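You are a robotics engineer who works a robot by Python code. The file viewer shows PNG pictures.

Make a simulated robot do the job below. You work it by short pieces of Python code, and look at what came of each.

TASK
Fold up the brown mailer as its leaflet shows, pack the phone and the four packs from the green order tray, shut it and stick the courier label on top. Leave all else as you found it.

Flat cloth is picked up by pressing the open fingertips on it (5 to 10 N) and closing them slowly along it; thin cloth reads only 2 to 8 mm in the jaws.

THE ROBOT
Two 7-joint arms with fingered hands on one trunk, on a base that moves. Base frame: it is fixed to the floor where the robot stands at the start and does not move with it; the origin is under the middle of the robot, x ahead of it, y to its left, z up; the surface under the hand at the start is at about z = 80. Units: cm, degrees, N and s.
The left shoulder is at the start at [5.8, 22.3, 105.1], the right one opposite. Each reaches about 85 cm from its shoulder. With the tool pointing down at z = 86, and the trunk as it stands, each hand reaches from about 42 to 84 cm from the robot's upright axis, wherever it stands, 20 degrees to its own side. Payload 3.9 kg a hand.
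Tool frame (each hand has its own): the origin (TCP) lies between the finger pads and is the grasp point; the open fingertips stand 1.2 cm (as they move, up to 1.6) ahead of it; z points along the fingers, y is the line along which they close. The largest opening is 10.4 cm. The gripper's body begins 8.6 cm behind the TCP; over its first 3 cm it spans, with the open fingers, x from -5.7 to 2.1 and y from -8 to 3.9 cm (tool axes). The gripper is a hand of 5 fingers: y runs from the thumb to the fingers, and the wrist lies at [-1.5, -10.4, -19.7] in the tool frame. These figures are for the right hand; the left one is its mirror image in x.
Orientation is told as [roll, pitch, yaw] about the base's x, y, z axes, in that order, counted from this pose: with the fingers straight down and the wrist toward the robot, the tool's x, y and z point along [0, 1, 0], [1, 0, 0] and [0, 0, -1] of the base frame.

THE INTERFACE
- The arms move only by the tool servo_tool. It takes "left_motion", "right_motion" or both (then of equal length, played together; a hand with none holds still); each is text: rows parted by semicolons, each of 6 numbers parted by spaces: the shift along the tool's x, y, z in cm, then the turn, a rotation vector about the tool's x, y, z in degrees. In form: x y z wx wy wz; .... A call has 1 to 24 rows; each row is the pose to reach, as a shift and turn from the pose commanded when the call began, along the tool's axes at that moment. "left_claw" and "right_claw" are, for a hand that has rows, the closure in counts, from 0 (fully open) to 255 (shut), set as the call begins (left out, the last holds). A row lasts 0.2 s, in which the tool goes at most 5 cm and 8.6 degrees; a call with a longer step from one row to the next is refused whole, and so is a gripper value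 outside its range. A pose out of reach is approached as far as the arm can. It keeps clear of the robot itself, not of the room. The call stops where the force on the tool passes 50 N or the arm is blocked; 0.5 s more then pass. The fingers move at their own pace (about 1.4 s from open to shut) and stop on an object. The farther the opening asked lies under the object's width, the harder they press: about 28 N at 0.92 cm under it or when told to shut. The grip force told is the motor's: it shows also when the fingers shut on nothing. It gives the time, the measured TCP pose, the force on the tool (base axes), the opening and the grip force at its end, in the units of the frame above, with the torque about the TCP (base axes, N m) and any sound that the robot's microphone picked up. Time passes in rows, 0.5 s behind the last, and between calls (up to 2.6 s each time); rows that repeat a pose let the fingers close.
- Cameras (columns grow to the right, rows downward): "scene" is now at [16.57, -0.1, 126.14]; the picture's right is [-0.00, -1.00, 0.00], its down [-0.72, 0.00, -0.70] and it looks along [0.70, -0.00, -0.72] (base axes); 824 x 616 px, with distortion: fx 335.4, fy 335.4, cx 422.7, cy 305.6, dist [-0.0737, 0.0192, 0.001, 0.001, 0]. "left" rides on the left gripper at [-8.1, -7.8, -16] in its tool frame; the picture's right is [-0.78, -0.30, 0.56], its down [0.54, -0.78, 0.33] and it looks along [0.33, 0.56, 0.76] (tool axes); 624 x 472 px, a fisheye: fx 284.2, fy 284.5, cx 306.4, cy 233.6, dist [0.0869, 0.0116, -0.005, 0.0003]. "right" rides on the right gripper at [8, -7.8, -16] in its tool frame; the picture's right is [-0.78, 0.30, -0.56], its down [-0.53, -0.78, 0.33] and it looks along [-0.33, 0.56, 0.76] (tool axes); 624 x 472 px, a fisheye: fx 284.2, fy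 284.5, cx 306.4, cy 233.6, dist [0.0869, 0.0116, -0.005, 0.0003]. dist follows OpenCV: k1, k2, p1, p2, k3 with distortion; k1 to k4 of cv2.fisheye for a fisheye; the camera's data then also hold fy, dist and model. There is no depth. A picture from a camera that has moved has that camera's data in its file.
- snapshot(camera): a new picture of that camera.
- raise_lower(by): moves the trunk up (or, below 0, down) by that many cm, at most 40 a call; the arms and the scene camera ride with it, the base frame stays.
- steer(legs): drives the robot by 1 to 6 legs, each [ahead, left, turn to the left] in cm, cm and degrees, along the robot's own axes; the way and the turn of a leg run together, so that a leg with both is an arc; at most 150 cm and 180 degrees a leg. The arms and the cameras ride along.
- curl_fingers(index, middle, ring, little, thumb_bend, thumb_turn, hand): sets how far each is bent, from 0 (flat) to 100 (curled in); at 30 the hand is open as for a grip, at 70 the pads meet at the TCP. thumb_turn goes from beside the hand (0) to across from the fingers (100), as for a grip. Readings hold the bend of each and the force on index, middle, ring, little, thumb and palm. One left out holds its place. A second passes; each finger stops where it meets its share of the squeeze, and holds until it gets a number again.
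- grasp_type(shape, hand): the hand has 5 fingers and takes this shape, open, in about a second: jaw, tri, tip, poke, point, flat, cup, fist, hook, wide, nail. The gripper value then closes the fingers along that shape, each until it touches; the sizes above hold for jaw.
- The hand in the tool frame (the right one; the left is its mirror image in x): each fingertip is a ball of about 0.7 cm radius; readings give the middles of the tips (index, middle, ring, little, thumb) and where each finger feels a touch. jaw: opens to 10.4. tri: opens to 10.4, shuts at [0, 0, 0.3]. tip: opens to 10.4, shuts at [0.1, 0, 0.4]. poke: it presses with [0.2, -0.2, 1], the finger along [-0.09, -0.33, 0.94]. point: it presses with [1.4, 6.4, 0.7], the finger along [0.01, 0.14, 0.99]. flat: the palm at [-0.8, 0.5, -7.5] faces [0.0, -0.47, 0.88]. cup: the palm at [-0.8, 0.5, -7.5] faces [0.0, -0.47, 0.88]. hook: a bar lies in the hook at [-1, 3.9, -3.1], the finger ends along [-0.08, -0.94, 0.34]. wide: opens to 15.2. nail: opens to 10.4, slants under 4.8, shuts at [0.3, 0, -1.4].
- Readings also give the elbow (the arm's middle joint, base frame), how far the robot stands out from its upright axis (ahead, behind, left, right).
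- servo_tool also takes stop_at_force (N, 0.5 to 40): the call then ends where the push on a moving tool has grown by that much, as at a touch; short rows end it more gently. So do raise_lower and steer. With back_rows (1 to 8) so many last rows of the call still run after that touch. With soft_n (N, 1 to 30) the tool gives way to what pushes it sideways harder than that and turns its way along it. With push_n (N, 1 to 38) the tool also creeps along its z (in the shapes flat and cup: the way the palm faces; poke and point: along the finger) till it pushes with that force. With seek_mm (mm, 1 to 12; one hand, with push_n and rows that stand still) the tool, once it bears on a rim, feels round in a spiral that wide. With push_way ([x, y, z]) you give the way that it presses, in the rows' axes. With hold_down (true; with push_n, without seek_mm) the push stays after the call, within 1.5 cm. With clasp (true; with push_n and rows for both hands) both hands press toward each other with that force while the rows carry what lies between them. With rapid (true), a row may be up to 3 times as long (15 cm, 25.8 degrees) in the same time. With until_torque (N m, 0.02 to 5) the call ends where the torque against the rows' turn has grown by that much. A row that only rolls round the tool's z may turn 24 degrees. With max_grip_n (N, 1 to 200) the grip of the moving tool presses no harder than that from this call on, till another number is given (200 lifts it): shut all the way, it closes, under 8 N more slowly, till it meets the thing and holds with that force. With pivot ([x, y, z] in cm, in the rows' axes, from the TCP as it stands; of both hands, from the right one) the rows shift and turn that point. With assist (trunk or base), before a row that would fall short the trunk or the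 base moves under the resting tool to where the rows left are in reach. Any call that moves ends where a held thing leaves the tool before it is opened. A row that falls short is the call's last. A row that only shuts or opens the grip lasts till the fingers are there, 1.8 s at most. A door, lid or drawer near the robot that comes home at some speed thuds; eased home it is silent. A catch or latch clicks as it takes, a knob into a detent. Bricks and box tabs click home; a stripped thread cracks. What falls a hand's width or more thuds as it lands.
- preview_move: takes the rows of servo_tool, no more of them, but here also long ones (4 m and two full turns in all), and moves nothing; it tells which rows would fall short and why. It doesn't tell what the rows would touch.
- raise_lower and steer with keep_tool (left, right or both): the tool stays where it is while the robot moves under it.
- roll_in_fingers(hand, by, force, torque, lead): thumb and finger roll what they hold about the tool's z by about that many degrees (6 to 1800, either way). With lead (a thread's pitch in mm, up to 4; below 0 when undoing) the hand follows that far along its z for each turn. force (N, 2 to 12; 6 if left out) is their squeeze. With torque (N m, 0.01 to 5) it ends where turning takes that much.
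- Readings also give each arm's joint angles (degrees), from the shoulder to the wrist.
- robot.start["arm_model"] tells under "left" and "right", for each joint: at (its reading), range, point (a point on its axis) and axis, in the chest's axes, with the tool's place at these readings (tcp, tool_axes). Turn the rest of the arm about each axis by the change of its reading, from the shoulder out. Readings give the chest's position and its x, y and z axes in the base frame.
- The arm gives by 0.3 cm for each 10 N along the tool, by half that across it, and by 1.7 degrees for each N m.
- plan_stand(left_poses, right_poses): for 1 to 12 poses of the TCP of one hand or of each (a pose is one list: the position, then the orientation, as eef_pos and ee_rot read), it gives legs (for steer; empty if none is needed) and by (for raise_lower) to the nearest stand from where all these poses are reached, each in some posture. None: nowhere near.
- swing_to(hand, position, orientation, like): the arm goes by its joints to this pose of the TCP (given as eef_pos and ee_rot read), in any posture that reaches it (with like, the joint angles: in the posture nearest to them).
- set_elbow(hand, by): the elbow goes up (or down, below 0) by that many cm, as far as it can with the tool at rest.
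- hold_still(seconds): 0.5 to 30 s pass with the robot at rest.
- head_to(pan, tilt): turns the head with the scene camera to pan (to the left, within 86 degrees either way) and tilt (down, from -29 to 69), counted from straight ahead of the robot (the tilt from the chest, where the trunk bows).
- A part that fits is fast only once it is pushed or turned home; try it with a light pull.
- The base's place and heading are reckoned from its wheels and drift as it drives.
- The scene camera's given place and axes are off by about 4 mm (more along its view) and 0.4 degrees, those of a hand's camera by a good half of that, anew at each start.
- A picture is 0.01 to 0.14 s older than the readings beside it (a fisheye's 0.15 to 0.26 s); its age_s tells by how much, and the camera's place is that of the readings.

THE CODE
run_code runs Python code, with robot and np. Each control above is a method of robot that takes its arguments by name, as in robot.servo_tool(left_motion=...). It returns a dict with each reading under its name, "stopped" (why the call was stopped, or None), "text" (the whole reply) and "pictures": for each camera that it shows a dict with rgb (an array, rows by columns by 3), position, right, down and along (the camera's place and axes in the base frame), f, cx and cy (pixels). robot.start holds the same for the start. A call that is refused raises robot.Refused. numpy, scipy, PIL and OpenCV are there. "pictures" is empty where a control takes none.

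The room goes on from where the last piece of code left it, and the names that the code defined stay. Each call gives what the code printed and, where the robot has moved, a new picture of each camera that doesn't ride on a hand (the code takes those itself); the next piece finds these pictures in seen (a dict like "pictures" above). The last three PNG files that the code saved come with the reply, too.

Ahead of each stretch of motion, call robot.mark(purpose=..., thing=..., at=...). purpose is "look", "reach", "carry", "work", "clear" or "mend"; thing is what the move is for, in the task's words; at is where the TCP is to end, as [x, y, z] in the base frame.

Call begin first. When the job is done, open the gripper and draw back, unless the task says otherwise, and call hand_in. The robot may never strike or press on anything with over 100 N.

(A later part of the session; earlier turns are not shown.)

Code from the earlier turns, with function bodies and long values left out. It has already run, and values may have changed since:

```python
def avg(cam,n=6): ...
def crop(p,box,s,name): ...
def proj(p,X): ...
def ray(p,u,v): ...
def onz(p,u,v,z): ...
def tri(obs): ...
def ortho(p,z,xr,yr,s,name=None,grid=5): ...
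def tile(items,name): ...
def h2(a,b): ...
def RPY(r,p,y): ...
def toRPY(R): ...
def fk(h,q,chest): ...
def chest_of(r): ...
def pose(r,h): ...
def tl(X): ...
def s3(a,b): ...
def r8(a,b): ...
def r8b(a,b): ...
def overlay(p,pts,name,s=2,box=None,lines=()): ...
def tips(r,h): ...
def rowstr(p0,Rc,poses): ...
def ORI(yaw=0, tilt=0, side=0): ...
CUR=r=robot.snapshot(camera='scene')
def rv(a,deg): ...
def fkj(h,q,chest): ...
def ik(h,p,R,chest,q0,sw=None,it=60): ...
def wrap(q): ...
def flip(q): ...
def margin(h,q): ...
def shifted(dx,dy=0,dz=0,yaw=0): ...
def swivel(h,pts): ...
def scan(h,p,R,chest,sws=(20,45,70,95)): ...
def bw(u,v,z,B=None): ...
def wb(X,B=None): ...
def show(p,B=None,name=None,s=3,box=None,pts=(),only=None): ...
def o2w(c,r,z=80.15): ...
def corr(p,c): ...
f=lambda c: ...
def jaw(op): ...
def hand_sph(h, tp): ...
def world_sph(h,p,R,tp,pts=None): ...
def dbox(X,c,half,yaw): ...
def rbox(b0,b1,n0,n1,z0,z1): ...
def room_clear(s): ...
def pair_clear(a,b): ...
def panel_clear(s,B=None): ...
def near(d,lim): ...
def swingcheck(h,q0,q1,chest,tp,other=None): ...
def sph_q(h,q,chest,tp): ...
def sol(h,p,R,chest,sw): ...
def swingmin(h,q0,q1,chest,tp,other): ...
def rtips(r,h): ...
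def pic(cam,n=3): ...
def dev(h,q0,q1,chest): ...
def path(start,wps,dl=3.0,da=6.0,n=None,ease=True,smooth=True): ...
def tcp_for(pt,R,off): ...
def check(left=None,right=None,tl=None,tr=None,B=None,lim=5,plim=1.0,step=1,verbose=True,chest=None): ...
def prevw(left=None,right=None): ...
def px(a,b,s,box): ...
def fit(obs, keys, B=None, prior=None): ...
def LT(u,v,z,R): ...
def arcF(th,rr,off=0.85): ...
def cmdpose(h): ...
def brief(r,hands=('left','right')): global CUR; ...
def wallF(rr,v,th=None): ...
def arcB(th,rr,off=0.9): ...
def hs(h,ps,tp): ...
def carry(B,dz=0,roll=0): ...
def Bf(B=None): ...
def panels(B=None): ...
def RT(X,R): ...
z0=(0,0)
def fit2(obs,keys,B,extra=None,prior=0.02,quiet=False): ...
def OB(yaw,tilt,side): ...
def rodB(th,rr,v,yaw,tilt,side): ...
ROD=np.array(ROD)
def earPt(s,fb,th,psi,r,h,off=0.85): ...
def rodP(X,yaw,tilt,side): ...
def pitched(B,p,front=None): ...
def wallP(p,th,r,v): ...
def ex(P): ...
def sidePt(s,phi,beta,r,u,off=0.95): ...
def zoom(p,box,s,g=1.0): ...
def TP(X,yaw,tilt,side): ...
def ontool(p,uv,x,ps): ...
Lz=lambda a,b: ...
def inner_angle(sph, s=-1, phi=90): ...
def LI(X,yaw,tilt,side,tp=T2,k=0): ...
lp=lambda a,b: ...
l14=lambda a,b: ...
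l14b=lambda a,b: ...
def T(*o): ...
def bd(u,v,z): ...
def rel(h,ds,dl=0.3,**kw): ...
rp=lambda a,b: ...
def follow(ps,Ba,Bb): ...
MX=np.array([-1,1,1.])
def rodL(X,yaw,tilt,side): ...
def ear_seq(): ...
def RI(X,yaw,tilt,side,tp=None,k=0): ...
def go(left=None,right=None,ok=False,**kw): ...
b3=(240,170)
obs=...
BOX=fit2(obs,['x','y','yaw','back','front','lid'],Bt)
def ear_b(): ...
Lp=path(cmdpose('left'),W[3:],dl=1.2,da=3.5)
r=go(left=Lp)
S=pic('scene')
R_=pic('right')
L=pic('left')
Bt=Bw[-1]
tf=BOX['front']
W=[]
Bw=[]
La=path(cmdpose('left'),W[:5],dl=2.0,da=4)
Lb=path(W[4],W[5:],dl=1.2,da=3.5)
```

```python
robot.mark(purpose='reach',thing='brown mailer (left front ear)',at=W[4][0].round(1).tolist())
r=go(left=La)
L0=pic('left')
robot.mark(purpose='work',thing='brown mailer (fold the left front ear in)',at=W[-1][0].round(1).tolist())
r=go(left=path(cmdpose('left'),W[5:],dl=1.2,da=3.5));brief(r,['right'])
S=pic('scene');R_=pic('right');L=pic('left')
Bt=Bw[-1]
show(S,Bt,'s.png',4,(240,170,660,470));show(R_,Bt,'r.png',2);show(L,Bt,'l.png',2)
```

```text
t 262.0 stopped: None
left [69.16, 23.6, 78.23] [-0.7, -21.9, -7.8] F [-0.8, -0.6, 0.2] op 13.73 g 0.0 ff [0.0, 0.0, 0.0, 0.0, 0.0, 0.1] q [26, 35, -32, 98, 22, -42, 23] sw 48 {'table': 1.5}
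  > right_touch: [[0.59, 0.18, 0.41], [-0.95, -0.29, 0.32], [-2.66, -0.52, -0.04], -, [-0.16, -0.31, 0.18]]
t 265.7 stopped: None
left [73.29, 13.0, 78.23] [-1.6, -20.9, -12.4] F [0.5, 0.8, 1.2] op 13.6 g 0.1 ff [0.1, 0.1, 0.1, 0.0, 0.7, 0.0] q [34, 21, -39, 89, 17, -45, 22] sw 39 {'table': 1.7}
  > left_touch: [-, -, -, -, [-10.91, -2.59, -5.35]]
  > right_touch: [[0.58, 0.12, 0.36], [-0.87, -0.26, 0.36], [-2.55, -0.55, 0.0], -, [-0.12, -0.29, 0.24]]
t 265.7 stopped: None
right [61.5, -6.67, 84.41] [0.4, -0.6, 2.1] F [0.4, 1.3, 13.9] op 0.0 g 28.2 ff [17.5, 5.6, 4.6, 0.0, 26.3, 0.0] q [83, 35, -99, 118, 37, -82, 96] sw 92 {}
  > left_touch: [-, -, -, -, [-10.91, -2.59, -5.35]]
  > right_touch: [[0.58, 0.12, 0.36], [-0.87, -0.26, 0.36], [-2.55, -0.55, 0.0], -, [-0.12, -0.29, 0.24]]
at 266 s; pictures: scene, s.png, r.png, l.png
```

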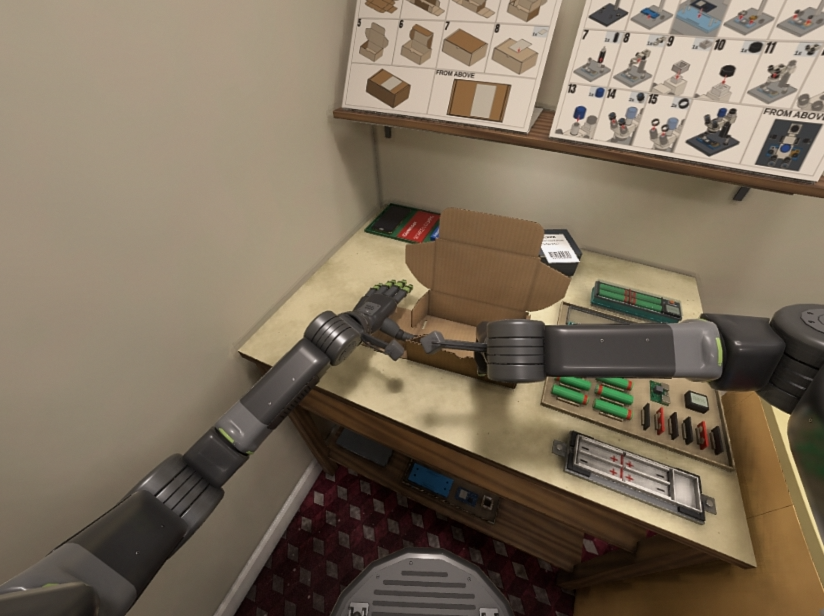

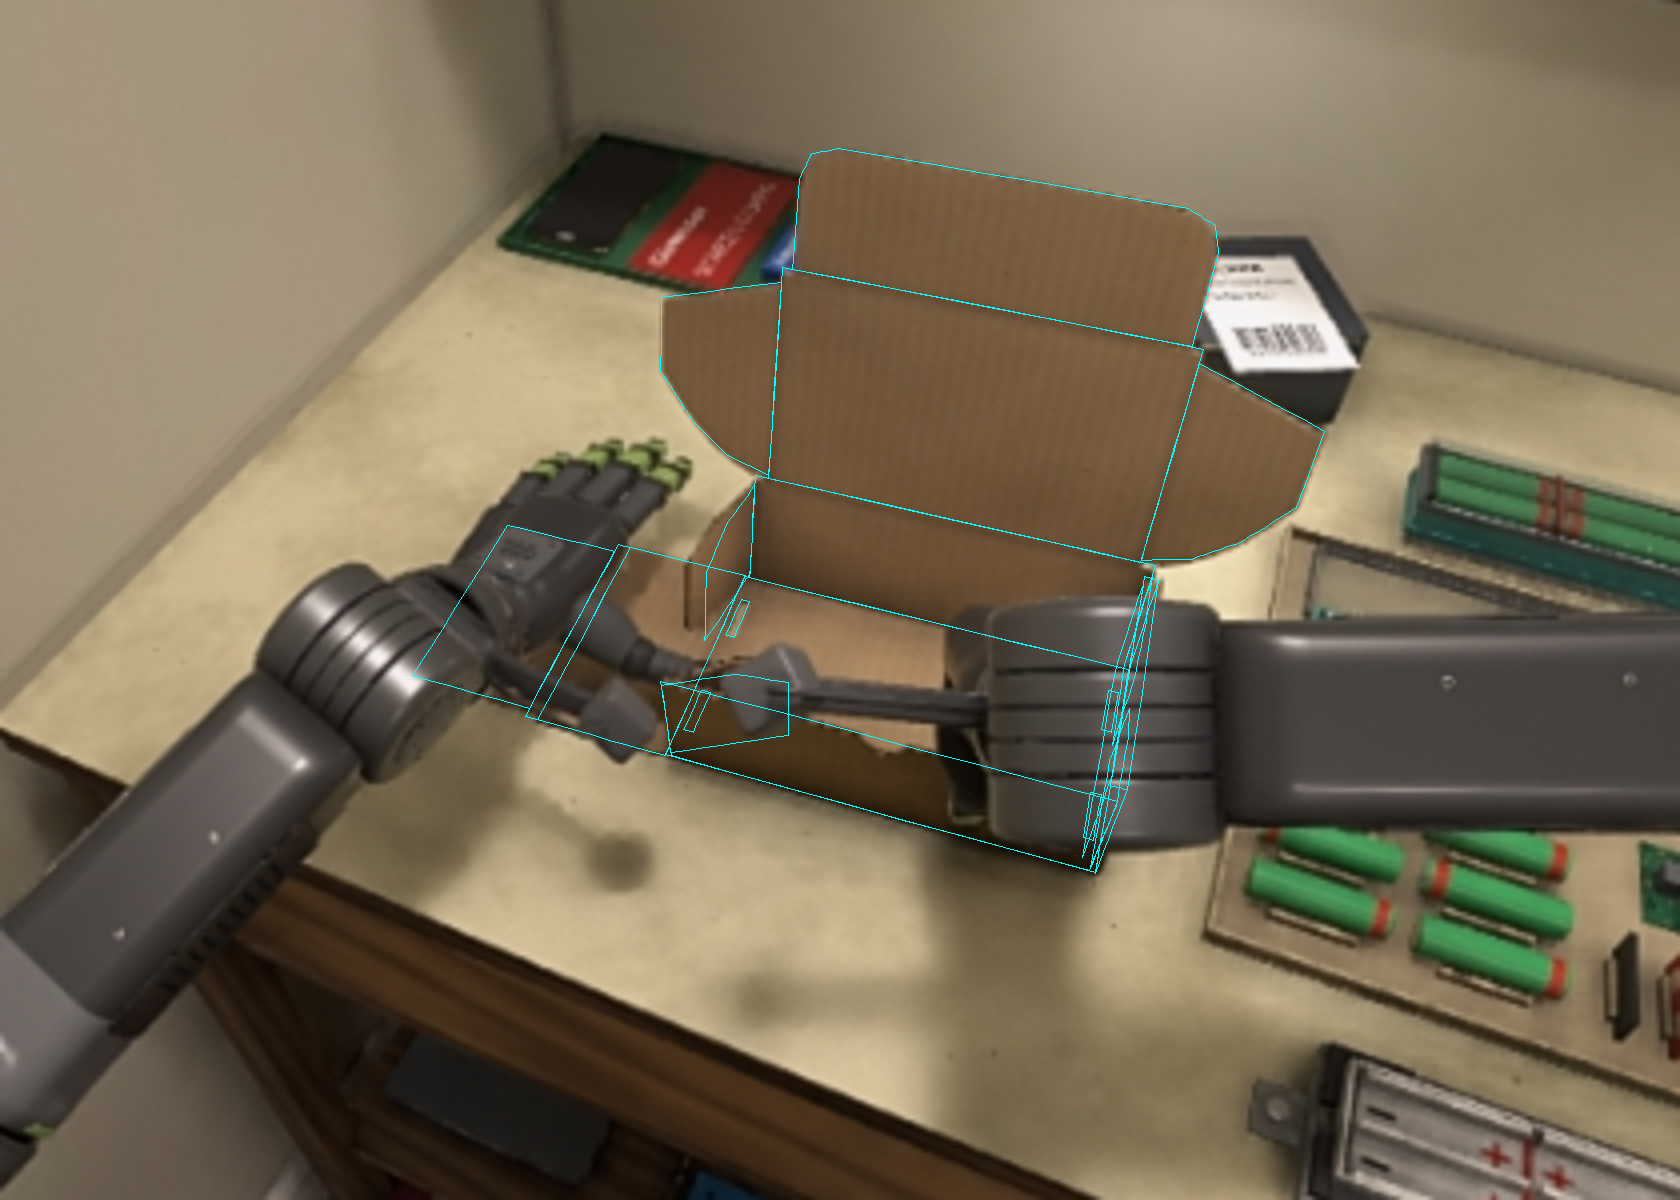

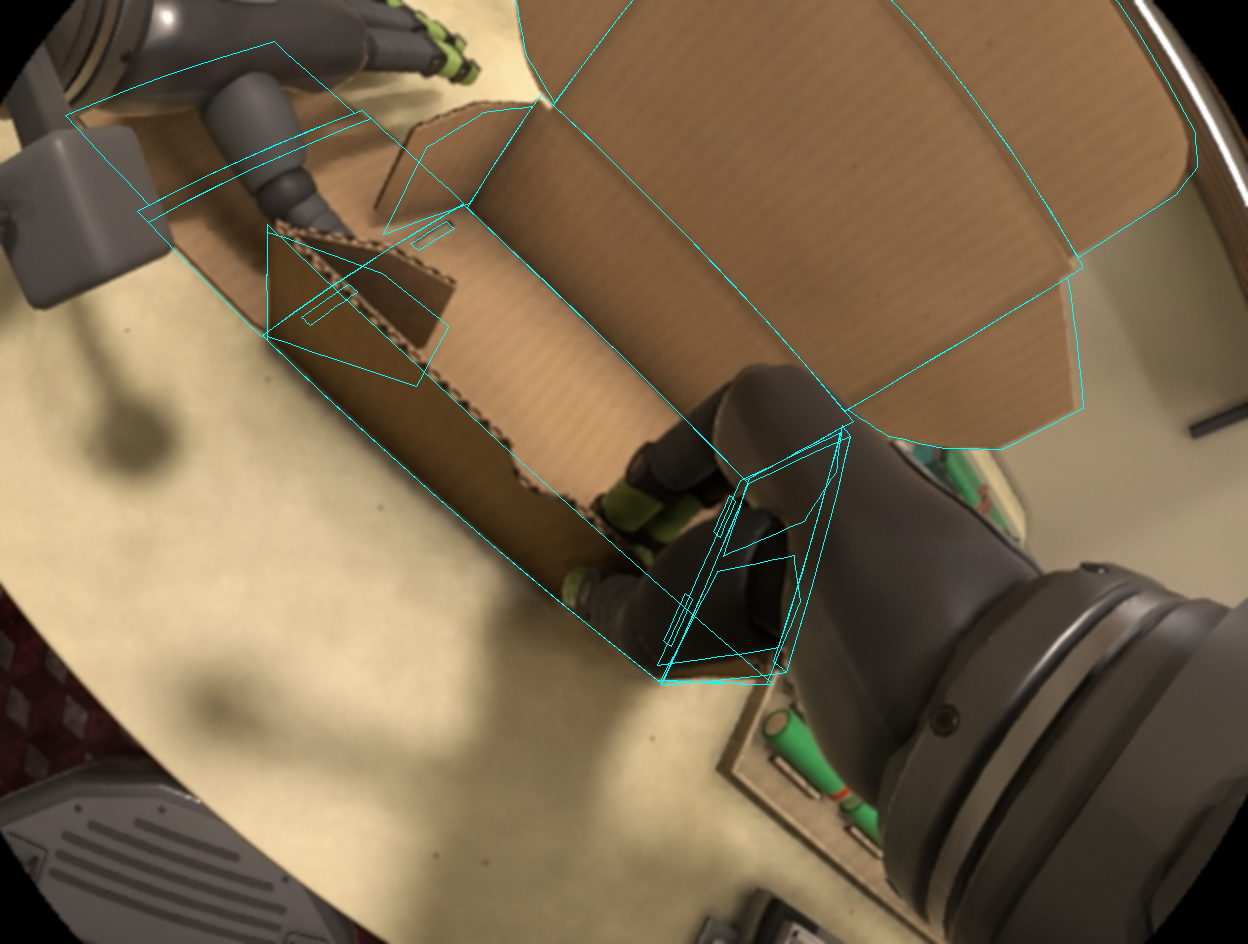

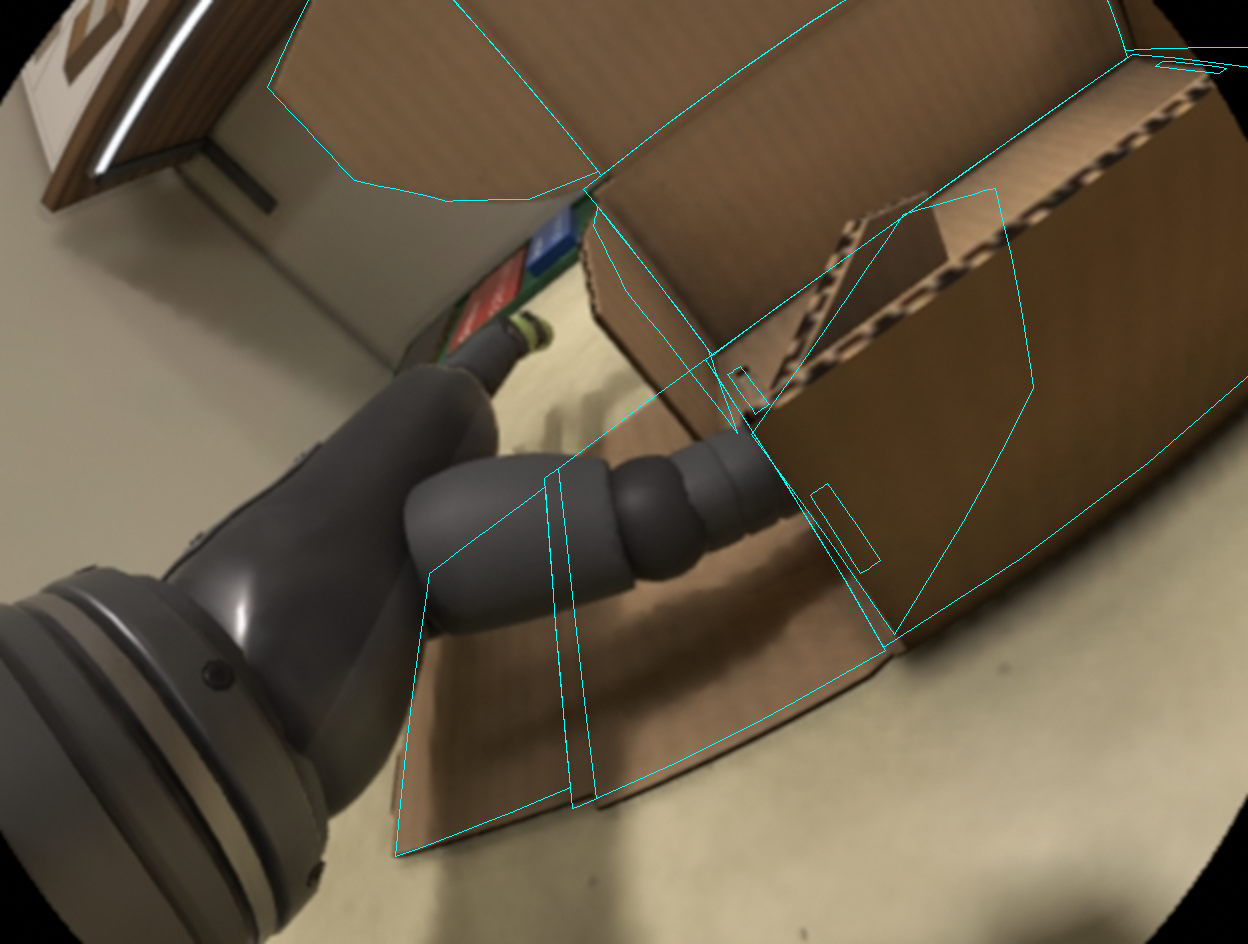

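```python
obs=[(S,px(663,298,4,b3),'wingL',4),(S,px(1327,428,4,b3),'wingR',4),(S,px(685,562,4,b3),'ebL',2),(S,px(1098,876,4,b3),'base',0),(S,px(738,615,4,b3),'slotL1',[0,1,2,3]),
(R_,px(413,127,2,z0),'ebL',2),(R_,px(455,283,2,z0),'efL',2),(R_,px(434,233,2,z0),'slotL1',[0,1,2,3]),(R_,px(276,222,2,z0),'front',2),
(L,px(396,857,2,z0),'iL',3),(L,px(594,317,2,z0),'ebL',2),(L,px(928,192,2,z0),'efL',2),(L,px(852,222,2,z0),'efL',3),(L,px(600,808,2,z0),'pL',0),(L,px(760,412,2,z0),'front',2)]
print(panels(BOX)['pL'].round(1),[wb(x).round(1) for x in panels(BOX)['pL']],[wb(x).round(1) for x in panels(BOX)['front']])
Bq=fit2(obs,['x','y','yaw','back','front','ebL','efL'],dict(BOX,ebL=70,efL=138))
print(CUR['left_fingertips'][4],wb(tips(CUR,'left')[4],Bq),earPt(1,'f',84,153,4.2,3.0,.95))
```

```text
[[65.1 15.  80.2]
 [78.  13.  80.2]
 [78.1 13.7 80.2]
 [65.2 15.7 80.2]] [array([-6.5, 17.8,  0.2]), array([ 6.5, 17.8,  0.2]), array([ 6.5, 18.5,  0.2]), array([-6.5, 18.5,  0.2])] [array([ -6.4, -10.5,   0.2]), array([-6.4, 10.5,  0.2]), array([-7.1, 10.5,  7.1]), array([ -7.1, -10.5,   7.1])]
{'x': 68.79, 'y': -3.62, 'yaw': -8.63, 'back': 83.83, 'front': 84.21, 'ebL': 73.21, 'efL': 139.58} res [[-0.0, -0.1], [-0.2, 0.6], [0.9, 0.7], [-0.2, -0.6], [0.2, 1.1], [-0.8, 1.1], [0.2, 5.1], [-0.5, 2.1], [-3.8, 2.6], [0.7, 1.3], [-1.3, -0.7], [-4.3, 0.2], [0.8, -3.0], [0.1, -3.4], [-7.6, -0.1]]
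[-10.0, -2.37, -5.16] [-2.83734913  7.54947336  2.46399179] [-4.0054515   7.16906357  3.42135515]
at 266 s; pictures: none, as the robot has not moved
```

```python
BOX=dict(Bq,efL=140)
TH=rtips(CUR,'left')
def rodL2(X,yaw,tilt,side,th):
    R=OB(yaw,tilt,side);return (tcp_for(bw(*X),R,np.array(th)*MX),R)
W=[rodL2(earPt(1,'f',84,155,4.1,2.8,0.9),0,21,-1,TH[4]),rodL2(earPt(1,'f',84,169,4.2,2.9,0.9),5,21,-1,TH[4])]
check(left=W,tl=TH,B=[dict(BOX,efL=155),dict(BOX,efL=169)],lim=2,plim=1.0)
robot.mark(purpose='work',thing='brown mailer (fold the left front ear in)',at=W[-1][0].round(1).tolist())
r=go(left=path(cmdpose('left'),W,dl=0.8,da=3),stop_at_force=7);brief(r,['right'])
print(CUR['left_fingertips'][4],wb(tips(CUR,'left')[4]))
R_=pic('right');L=pic('left')
Bt=dict(BOX,efL=168)
show(R_,Bt,'r.png',3,(0,0,400,300));show(L,Bt,'l.png',2)
```

```text
0  l:[71.3 13.2 79.1] {}{'front': (0.5, 31), 'efL': (0.0, 28)} pair 6.7
1  l:[69.5 13.2 79.1] {}{'front': (-0.9, 32), 'efL': (-0.9, 32)} pair 5.8
t 267.7 stopped: None
left [69.68, 13.43, 79.23] [-0.9, -20.9, -3.9] F [3.5, 1.7, -0.6] op 13.49 g 1.7 ff [0.1, 0.0, 0.1, 0.0, 3.6, 0.0] q [27, 19, -35, 100, 3, -56, 32] sw 33 {'table': 2.6}
  > left_touch: [-, -, -, -, [-7.15, -3.84, -6.78]]
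  > right_touch: [[0.6, -0.06, 0.36], [-0.91, -0.24, 0.3], [-2.61, -0.52, -0.02], -, [-0.03, -0.42, 0.22]]
t 267.7 stopped: None
right [61.35, -6.67, 84.4] [0.4, -0.4, 2.3] F [-2.9, -1.4, 14.5] op 0.0 g 27.6 ff [15.8, 5.0, 5.1, 0.0, 27.2, 0.0] q [83, 35, -99, 118, 38, -82, 96] sw 92 {}
  > left_touch: [-, -, -, -, [-7.15, -3.84, -6.78]]
  > right_touch: [[0.6, -0.06, 0.36], [-0.91, -0.24, 0.3], [-2.61, -0.52, -0.02], -, [-0.03, -0.42, 0.22]]
[-9.84, -2.29, -5.12] [-4.8808485   6.93382375  3.33999745]
at 268 s; pictures: scene, r.png, l.png
```

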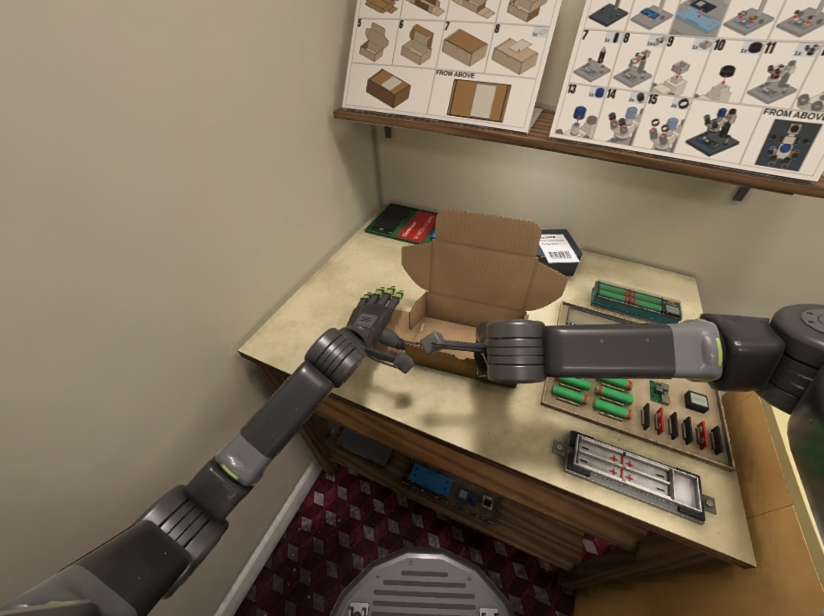

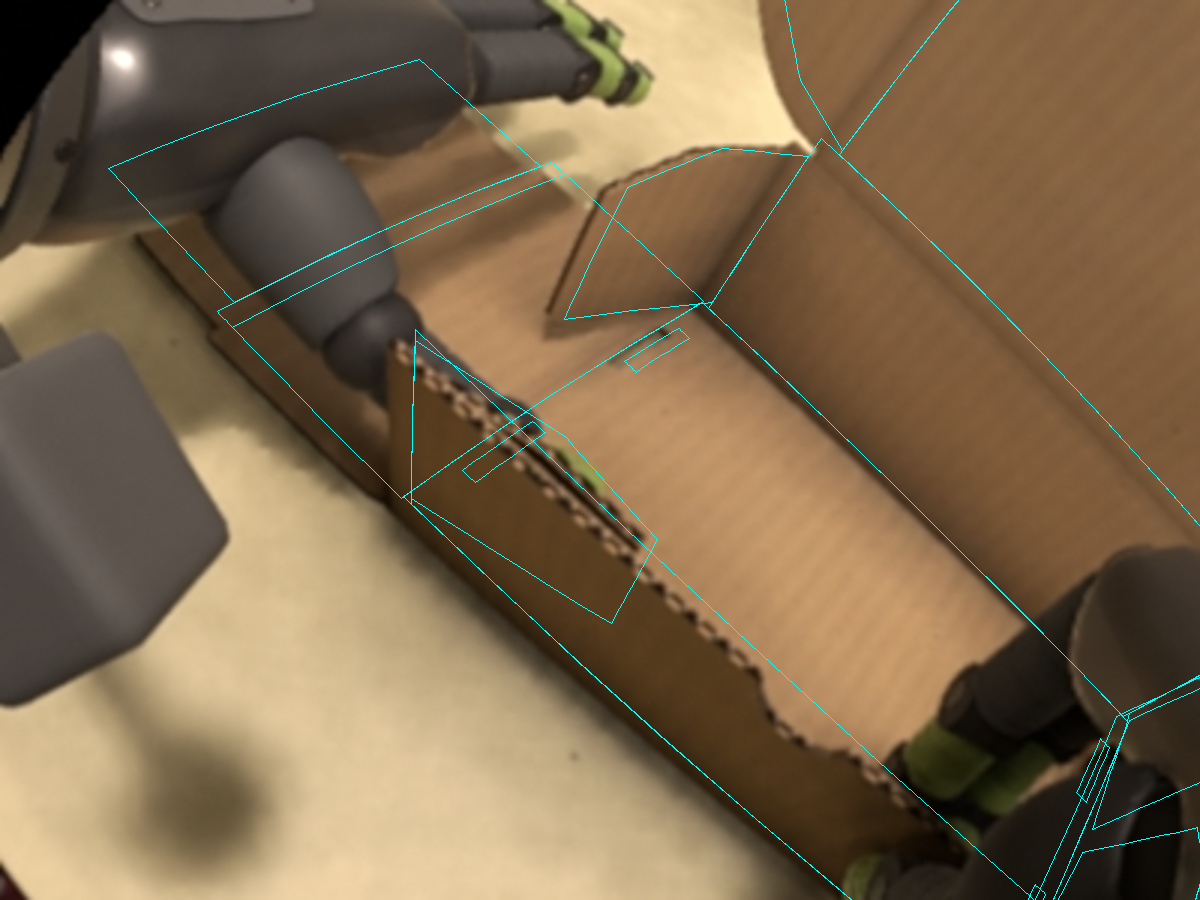

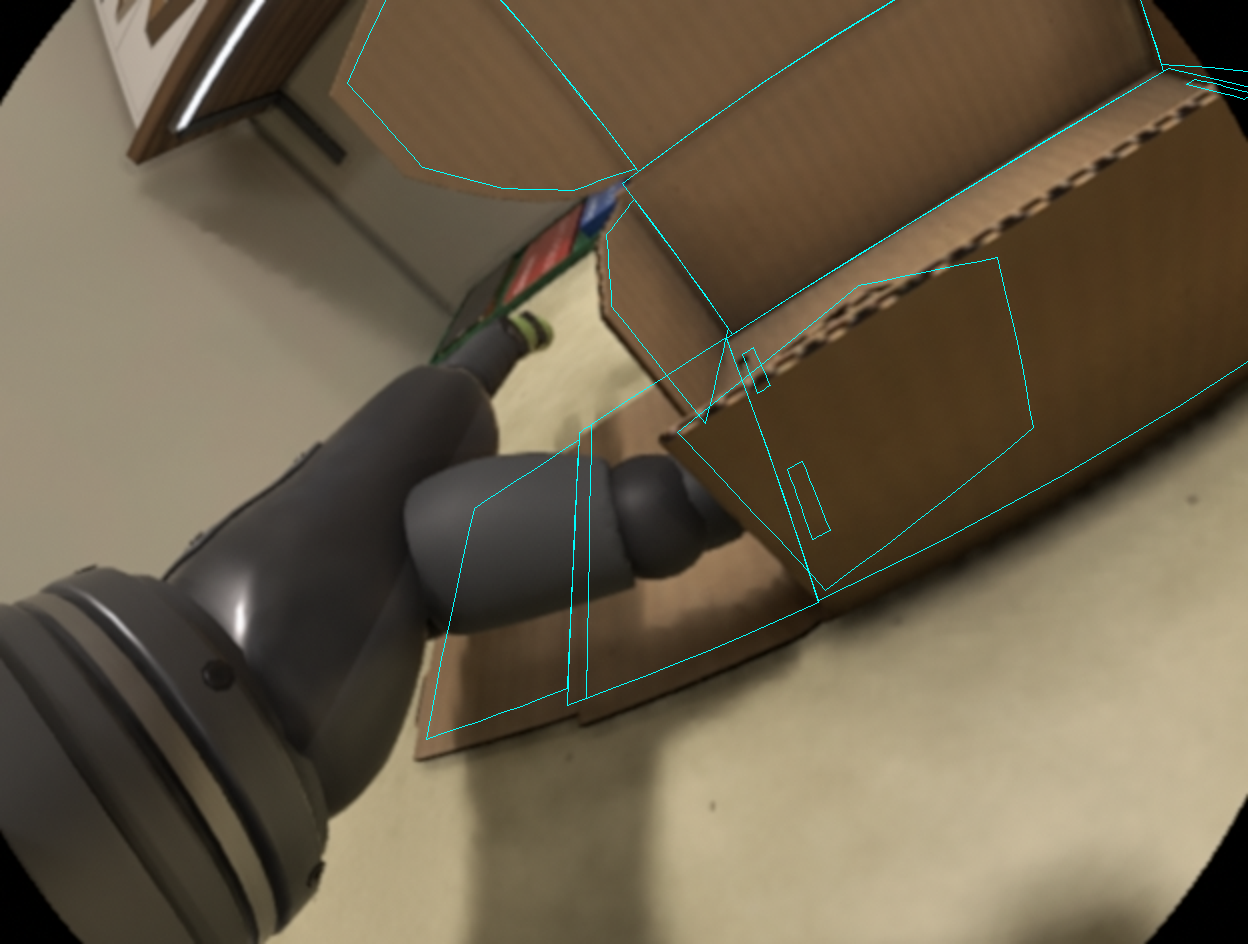

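```python
BOX.update(efL=97)
W=[rodL2(X,yaw,21,-1,TH[4]) for X,yaw in [((-3.3,8.3,3.2),5),((-2.4,11.6,3.2),5),((-0.8,14.3,3.2),5),((2.0,14.2,3.2),6)]]
check(left=W,tl=TH,lim=2,plim=1.0)
robot.mark(purpose='reach',thing='brown mailer (left back ear)',at=W[-1][0].round(1).tolist())
r=go(left=path(cmdpose('left'),W,dl=1.6,da=3));brief(r,['right'])
print(CUR['left_fingertips'][4],wb(tips(CUR,'left')[4]))
R_=pic('right');L=pic('left');S=pic('scene')
show(R_,BOX,'r.png',3,(0,0,400,300));show(L,BOX,'l.png',2);show(S,BOX,'s.png',4,(240,170,660,470))
```

```text
0  l:[71.5 14.7 79.1] {}{'efL': (-1.0, 30)} pair 7.1
1  l:[72.9 17.8 79.1] {}{'efL': (0.8, 28)} pair 9.5
2  l:[74.9 20.3 79.1] {}{} pair 12.0
3  l:[77.5 19.8 79.1] {}{} pair 13.0
t 270.5 stopped: None
left [77.38, 19.76, 78.94] [-1.0, -20.6, -2.6] F [-0.4, -0.5, 0.2] op 13.65 g 0.1 ff [0.0, 0.1, 0.0, 0.0, 0.1, 0.0] q [38, 20, -34, 81, 14, -46, 24] sw 37 {'table': 2.3}
  > right_touch: [[0.7, -0.08, 0.45], [-1.01, -0.19, 0.28], [-2.72, -0.46, 0.02], -, [0.03, -0.36, 0.18]]
t 270.5 stopped: None
right [61.4, -6.68, 84.4] [0.3, -0.4, 2.2] F [-2.6, -2.8, 14.7] op 0.0 g 28.1 ff [17.3, 4.7, 5.1, 0.0, 28.0, 0.0] q [83, 35, -99, 118, 38, -82, 96] sw 92 {}
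  > right_touch: [[0.7, -0.08, 0.45], [-1.01, -0.19, 0.28], [-2.72, -0.46, 0.02], -, [0.03, -0.36, 0.18]]
[-9.91, -2.52, -5.18] [ 1.79737204 14.19486504  3.06330358]
at 271 s; pictures: scene, r.png, l.png, s.png
```

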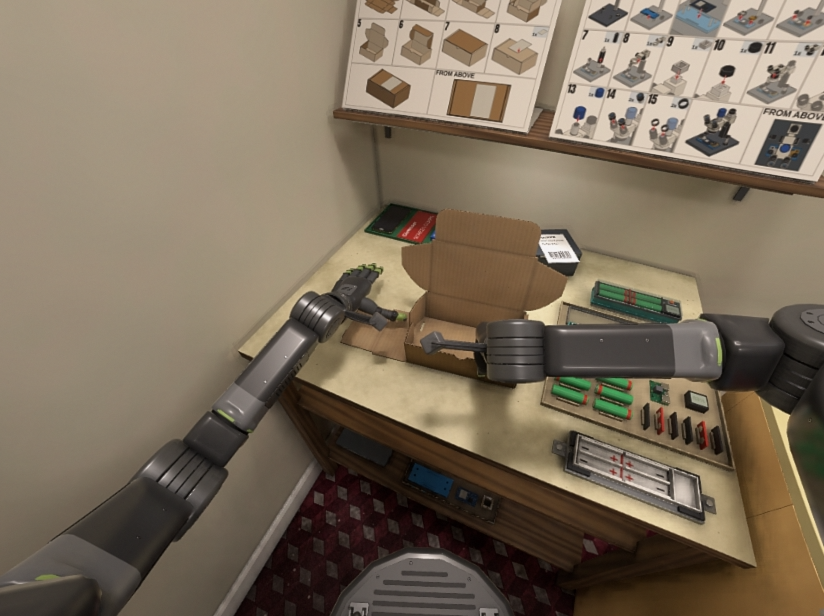

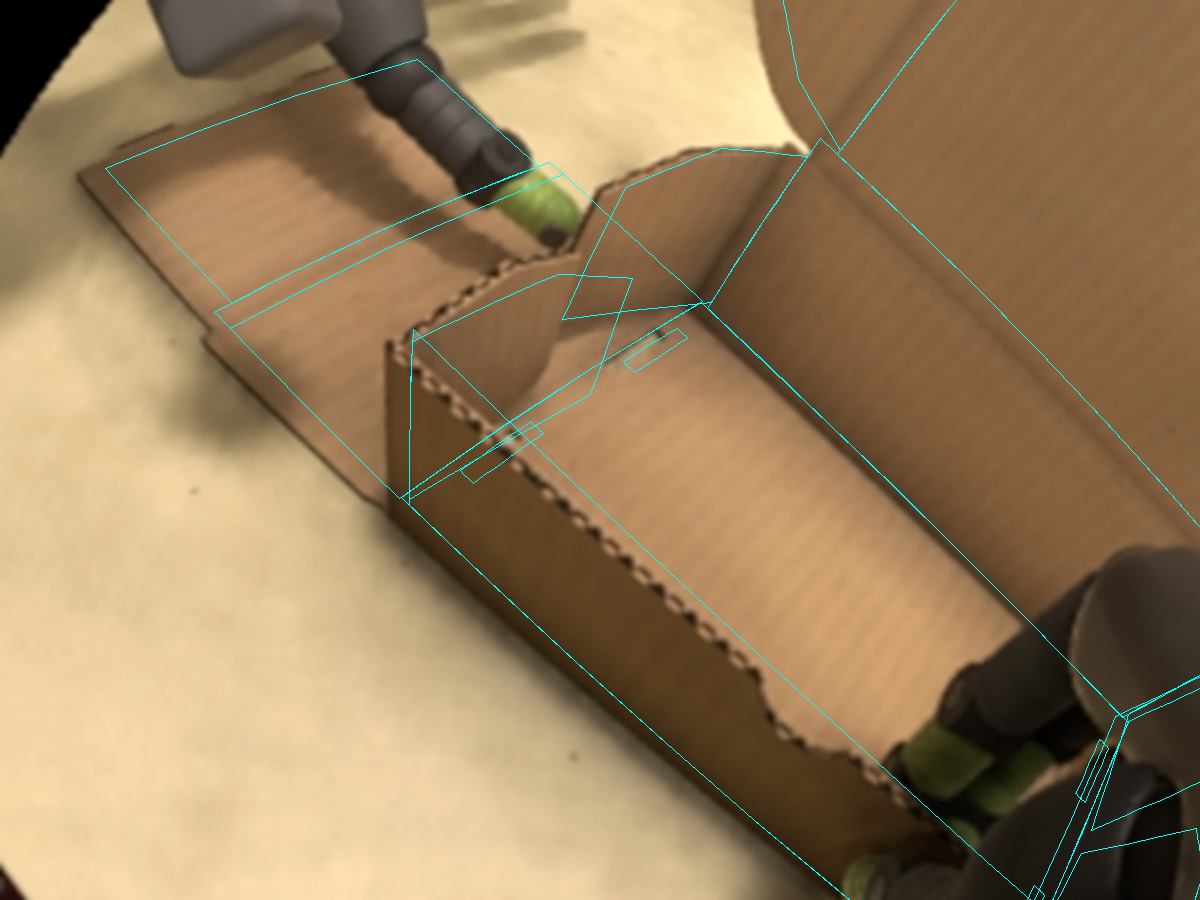

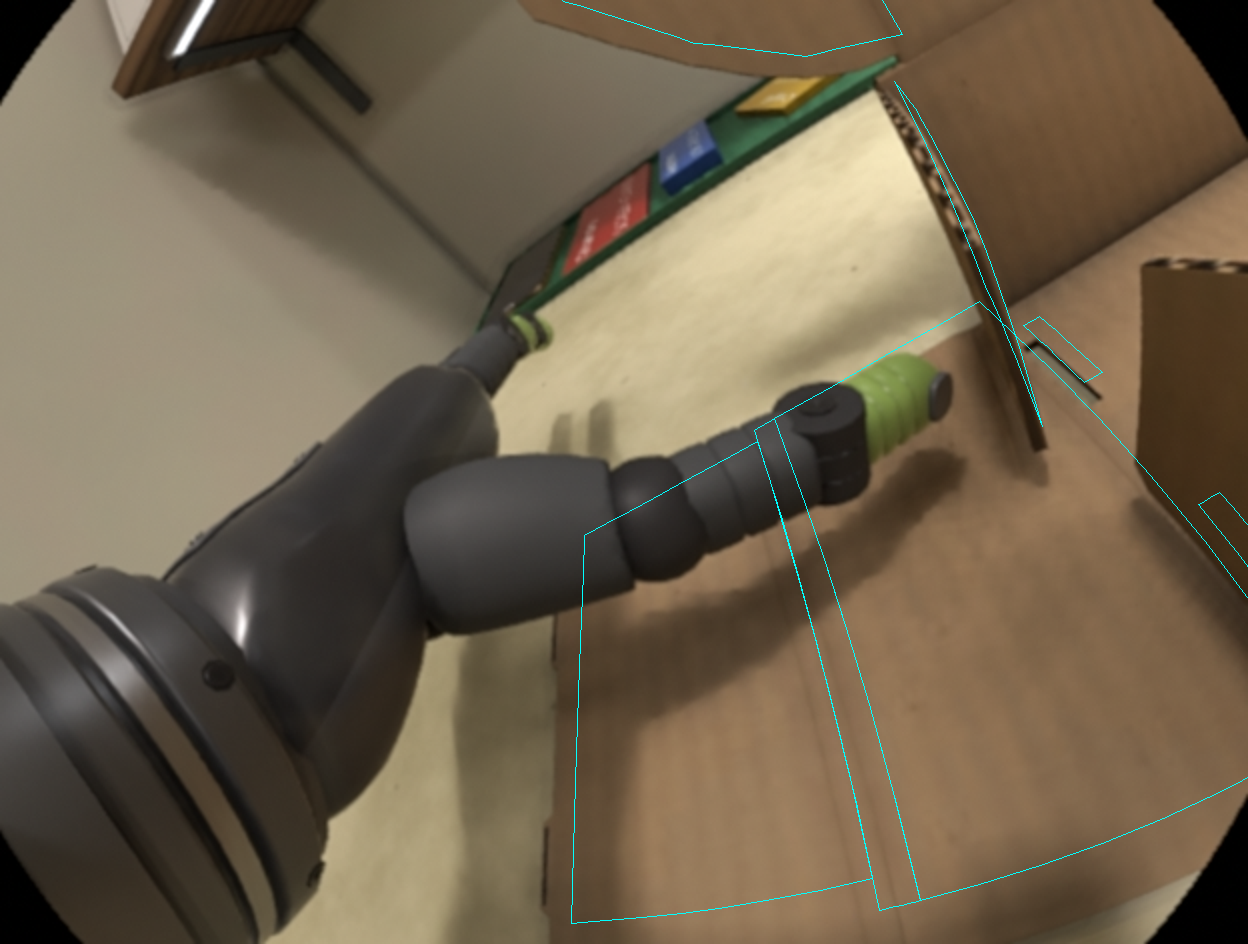

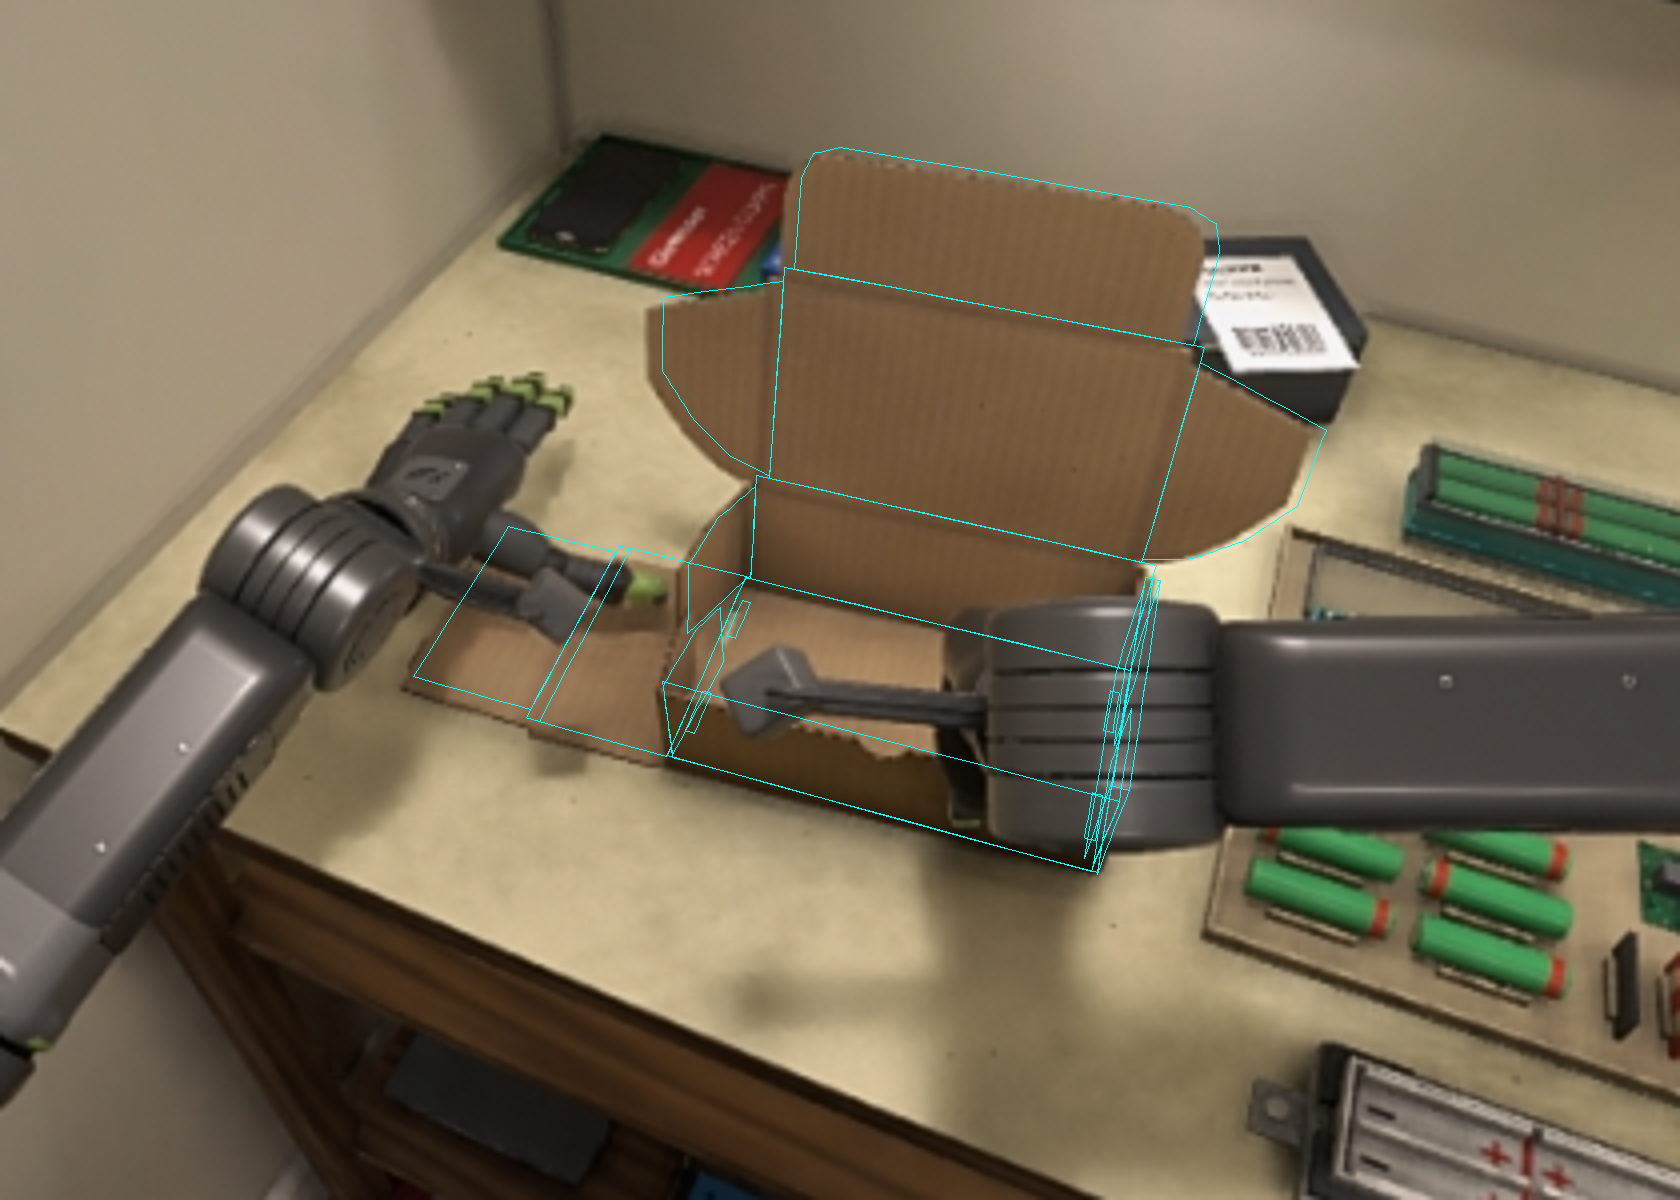

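```python
obs=[(S,px(647,311,4,b3),'wingL',4),(S,px(1316,424,4,b3),'wingR',4),(S,px(678,567,4,b3),'ebL',2),(S,px(403,688,4,b3),'iL',3),(S,px(530,738,4,b3),'pL',0),
(R_,px(79,175,3,z0),'iL',3),(R_,px(598,190,3,z0),'ebL',2),(R_,px(572,247,3,z0),'efL',2),(R_,px(643,345,3,z0),'slotL1',[0,1,2,3]),(R_,px(388,343,3,z0),'front',2),(R_,px(203,340,3,z0),'pL',3),
(L,px(1142,264,2,z0),'efL',2),(L,px(1058,373,2,z0),'slotL1',[0,1,2,3]),(L,px(1042,448,2,z0),'ebL',1)]
BOX=fit2(obs,['x','y','yaw','back','front','ebL','efL'],dict(BOX,efL=83))
TH=rtips(CUR,'left');tb=BOX['back']
W=[];Bw=[]
for psi,yaw in [(85,7),(115,8),(140,7),(158,4),(170,2)]:
    W.append(rodL2(earPt(1,'b',tb,psi,4.3,3.0,0.85),yaw,22,-1,TH[4]));Bw.append(dict(BOX,ebL=psi))
check(left=W,tl=TH,B=Bw,lim=2,plim=1.0)
robot.mark(purpose='work',thing='brown mailer (fold the left back ear in)',at=W[-1][0].round(1).tolist())
r=go(left=path(cmdpose('left'),W,dl=1.1,da=3));brief(r,['right'])
print(CUR['left_fingertips'][4],wb(tips(CUR,'left')[4]))
R_=pic('right');L=pic('left')
show(R_,Bw[-1],'r.png',3,(0,0,400,300));show(L,Bw[-1],'l.png',2)
```

```text
{'x': 68.6, 'y': -3.34, 'yaw': -6.93, 'back': 84.06, 'front': 83.97, 'ebL': 72.5, 'efL': 84.43} res [[0.3, -1.7], [-0.3, 0.3], [0.1, 1.1], [0.3, 0.6], [0.6, -1.4], [-1.5, 1.9], [0.7, -1.5], [0.0, -0.8], [-1.7, 1.3], [-0.0, -0.4], [-4.6, -5.2], [-0.7, -3.5], [1.7, -3.7], [0.4, 2.7]]
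0  l:[76.9 17.8 79.6] {}{'ebL': (-0.0, 28)} pair 11.0
1  l:[76.4 15.6 79.6] {}{'ebL': (-0.0, 28)} pair 8.9
2  l:[77.2 13.8 79.5] {}{'ebL': (-0.0, 28)} pair 7.3
3  l:[78.6 12.5 79.4] {}{'ebL': (-0.0, 28)} pair 6.9
4  l:[79.7 11.8 79.3] {}{'back': (0.7, 28), 'ebL': (0.0, 28)} pair 6.9
t 273.2 stopped: None
left [79.63, 12.0, 79.19] [-1.1, -22.3, -4.7] F [-1.0, 0.1, -0.2] op 13.72 g 0.6 ff [0.0, 0.0, 0.1, 0.0, 0.9, 0.0] q [41, 11, -37, 74, 7, -44, 28] sw 32 {'table': 2.5}
  > left_touch: [-, -, -, -, [-10.08, -2.03, -4.92]]
  > right_touch: [[0.79, -0.01, 0.32], [-0.99, -0.3, 0.27], [-2.58, -0.6, 0.02], -, [-0.04, -0.37, 0.26]]
t 273.2 stopped: None
right [61.44, -6.7, 84.37] [0.4, -0.3, 2.0] F [-3.4, -2.5, 14.8] op 0.0 g 28.0 ff [17.7, 4.1, 5.3, 0.1, 27.8, 0.0] q [83, 35, -99, 118, 38, -82, 96] sw 92 {}
  > left_touch: [-, -, -, -, [-10.08, -2.03, -4.92]]
  > right_touch: [[0.79, -0.01, 0.32], [-0.99, -0.3, 0.27], [-2.58, -0.6, 0.02], -, [-0.04, -0.37, 0.26]]
[-9.9, -2.6, -5.22] [5.02511161 6.59476091 3.20795912]
at 273 s; pictures: scene, r.png, l.png
```

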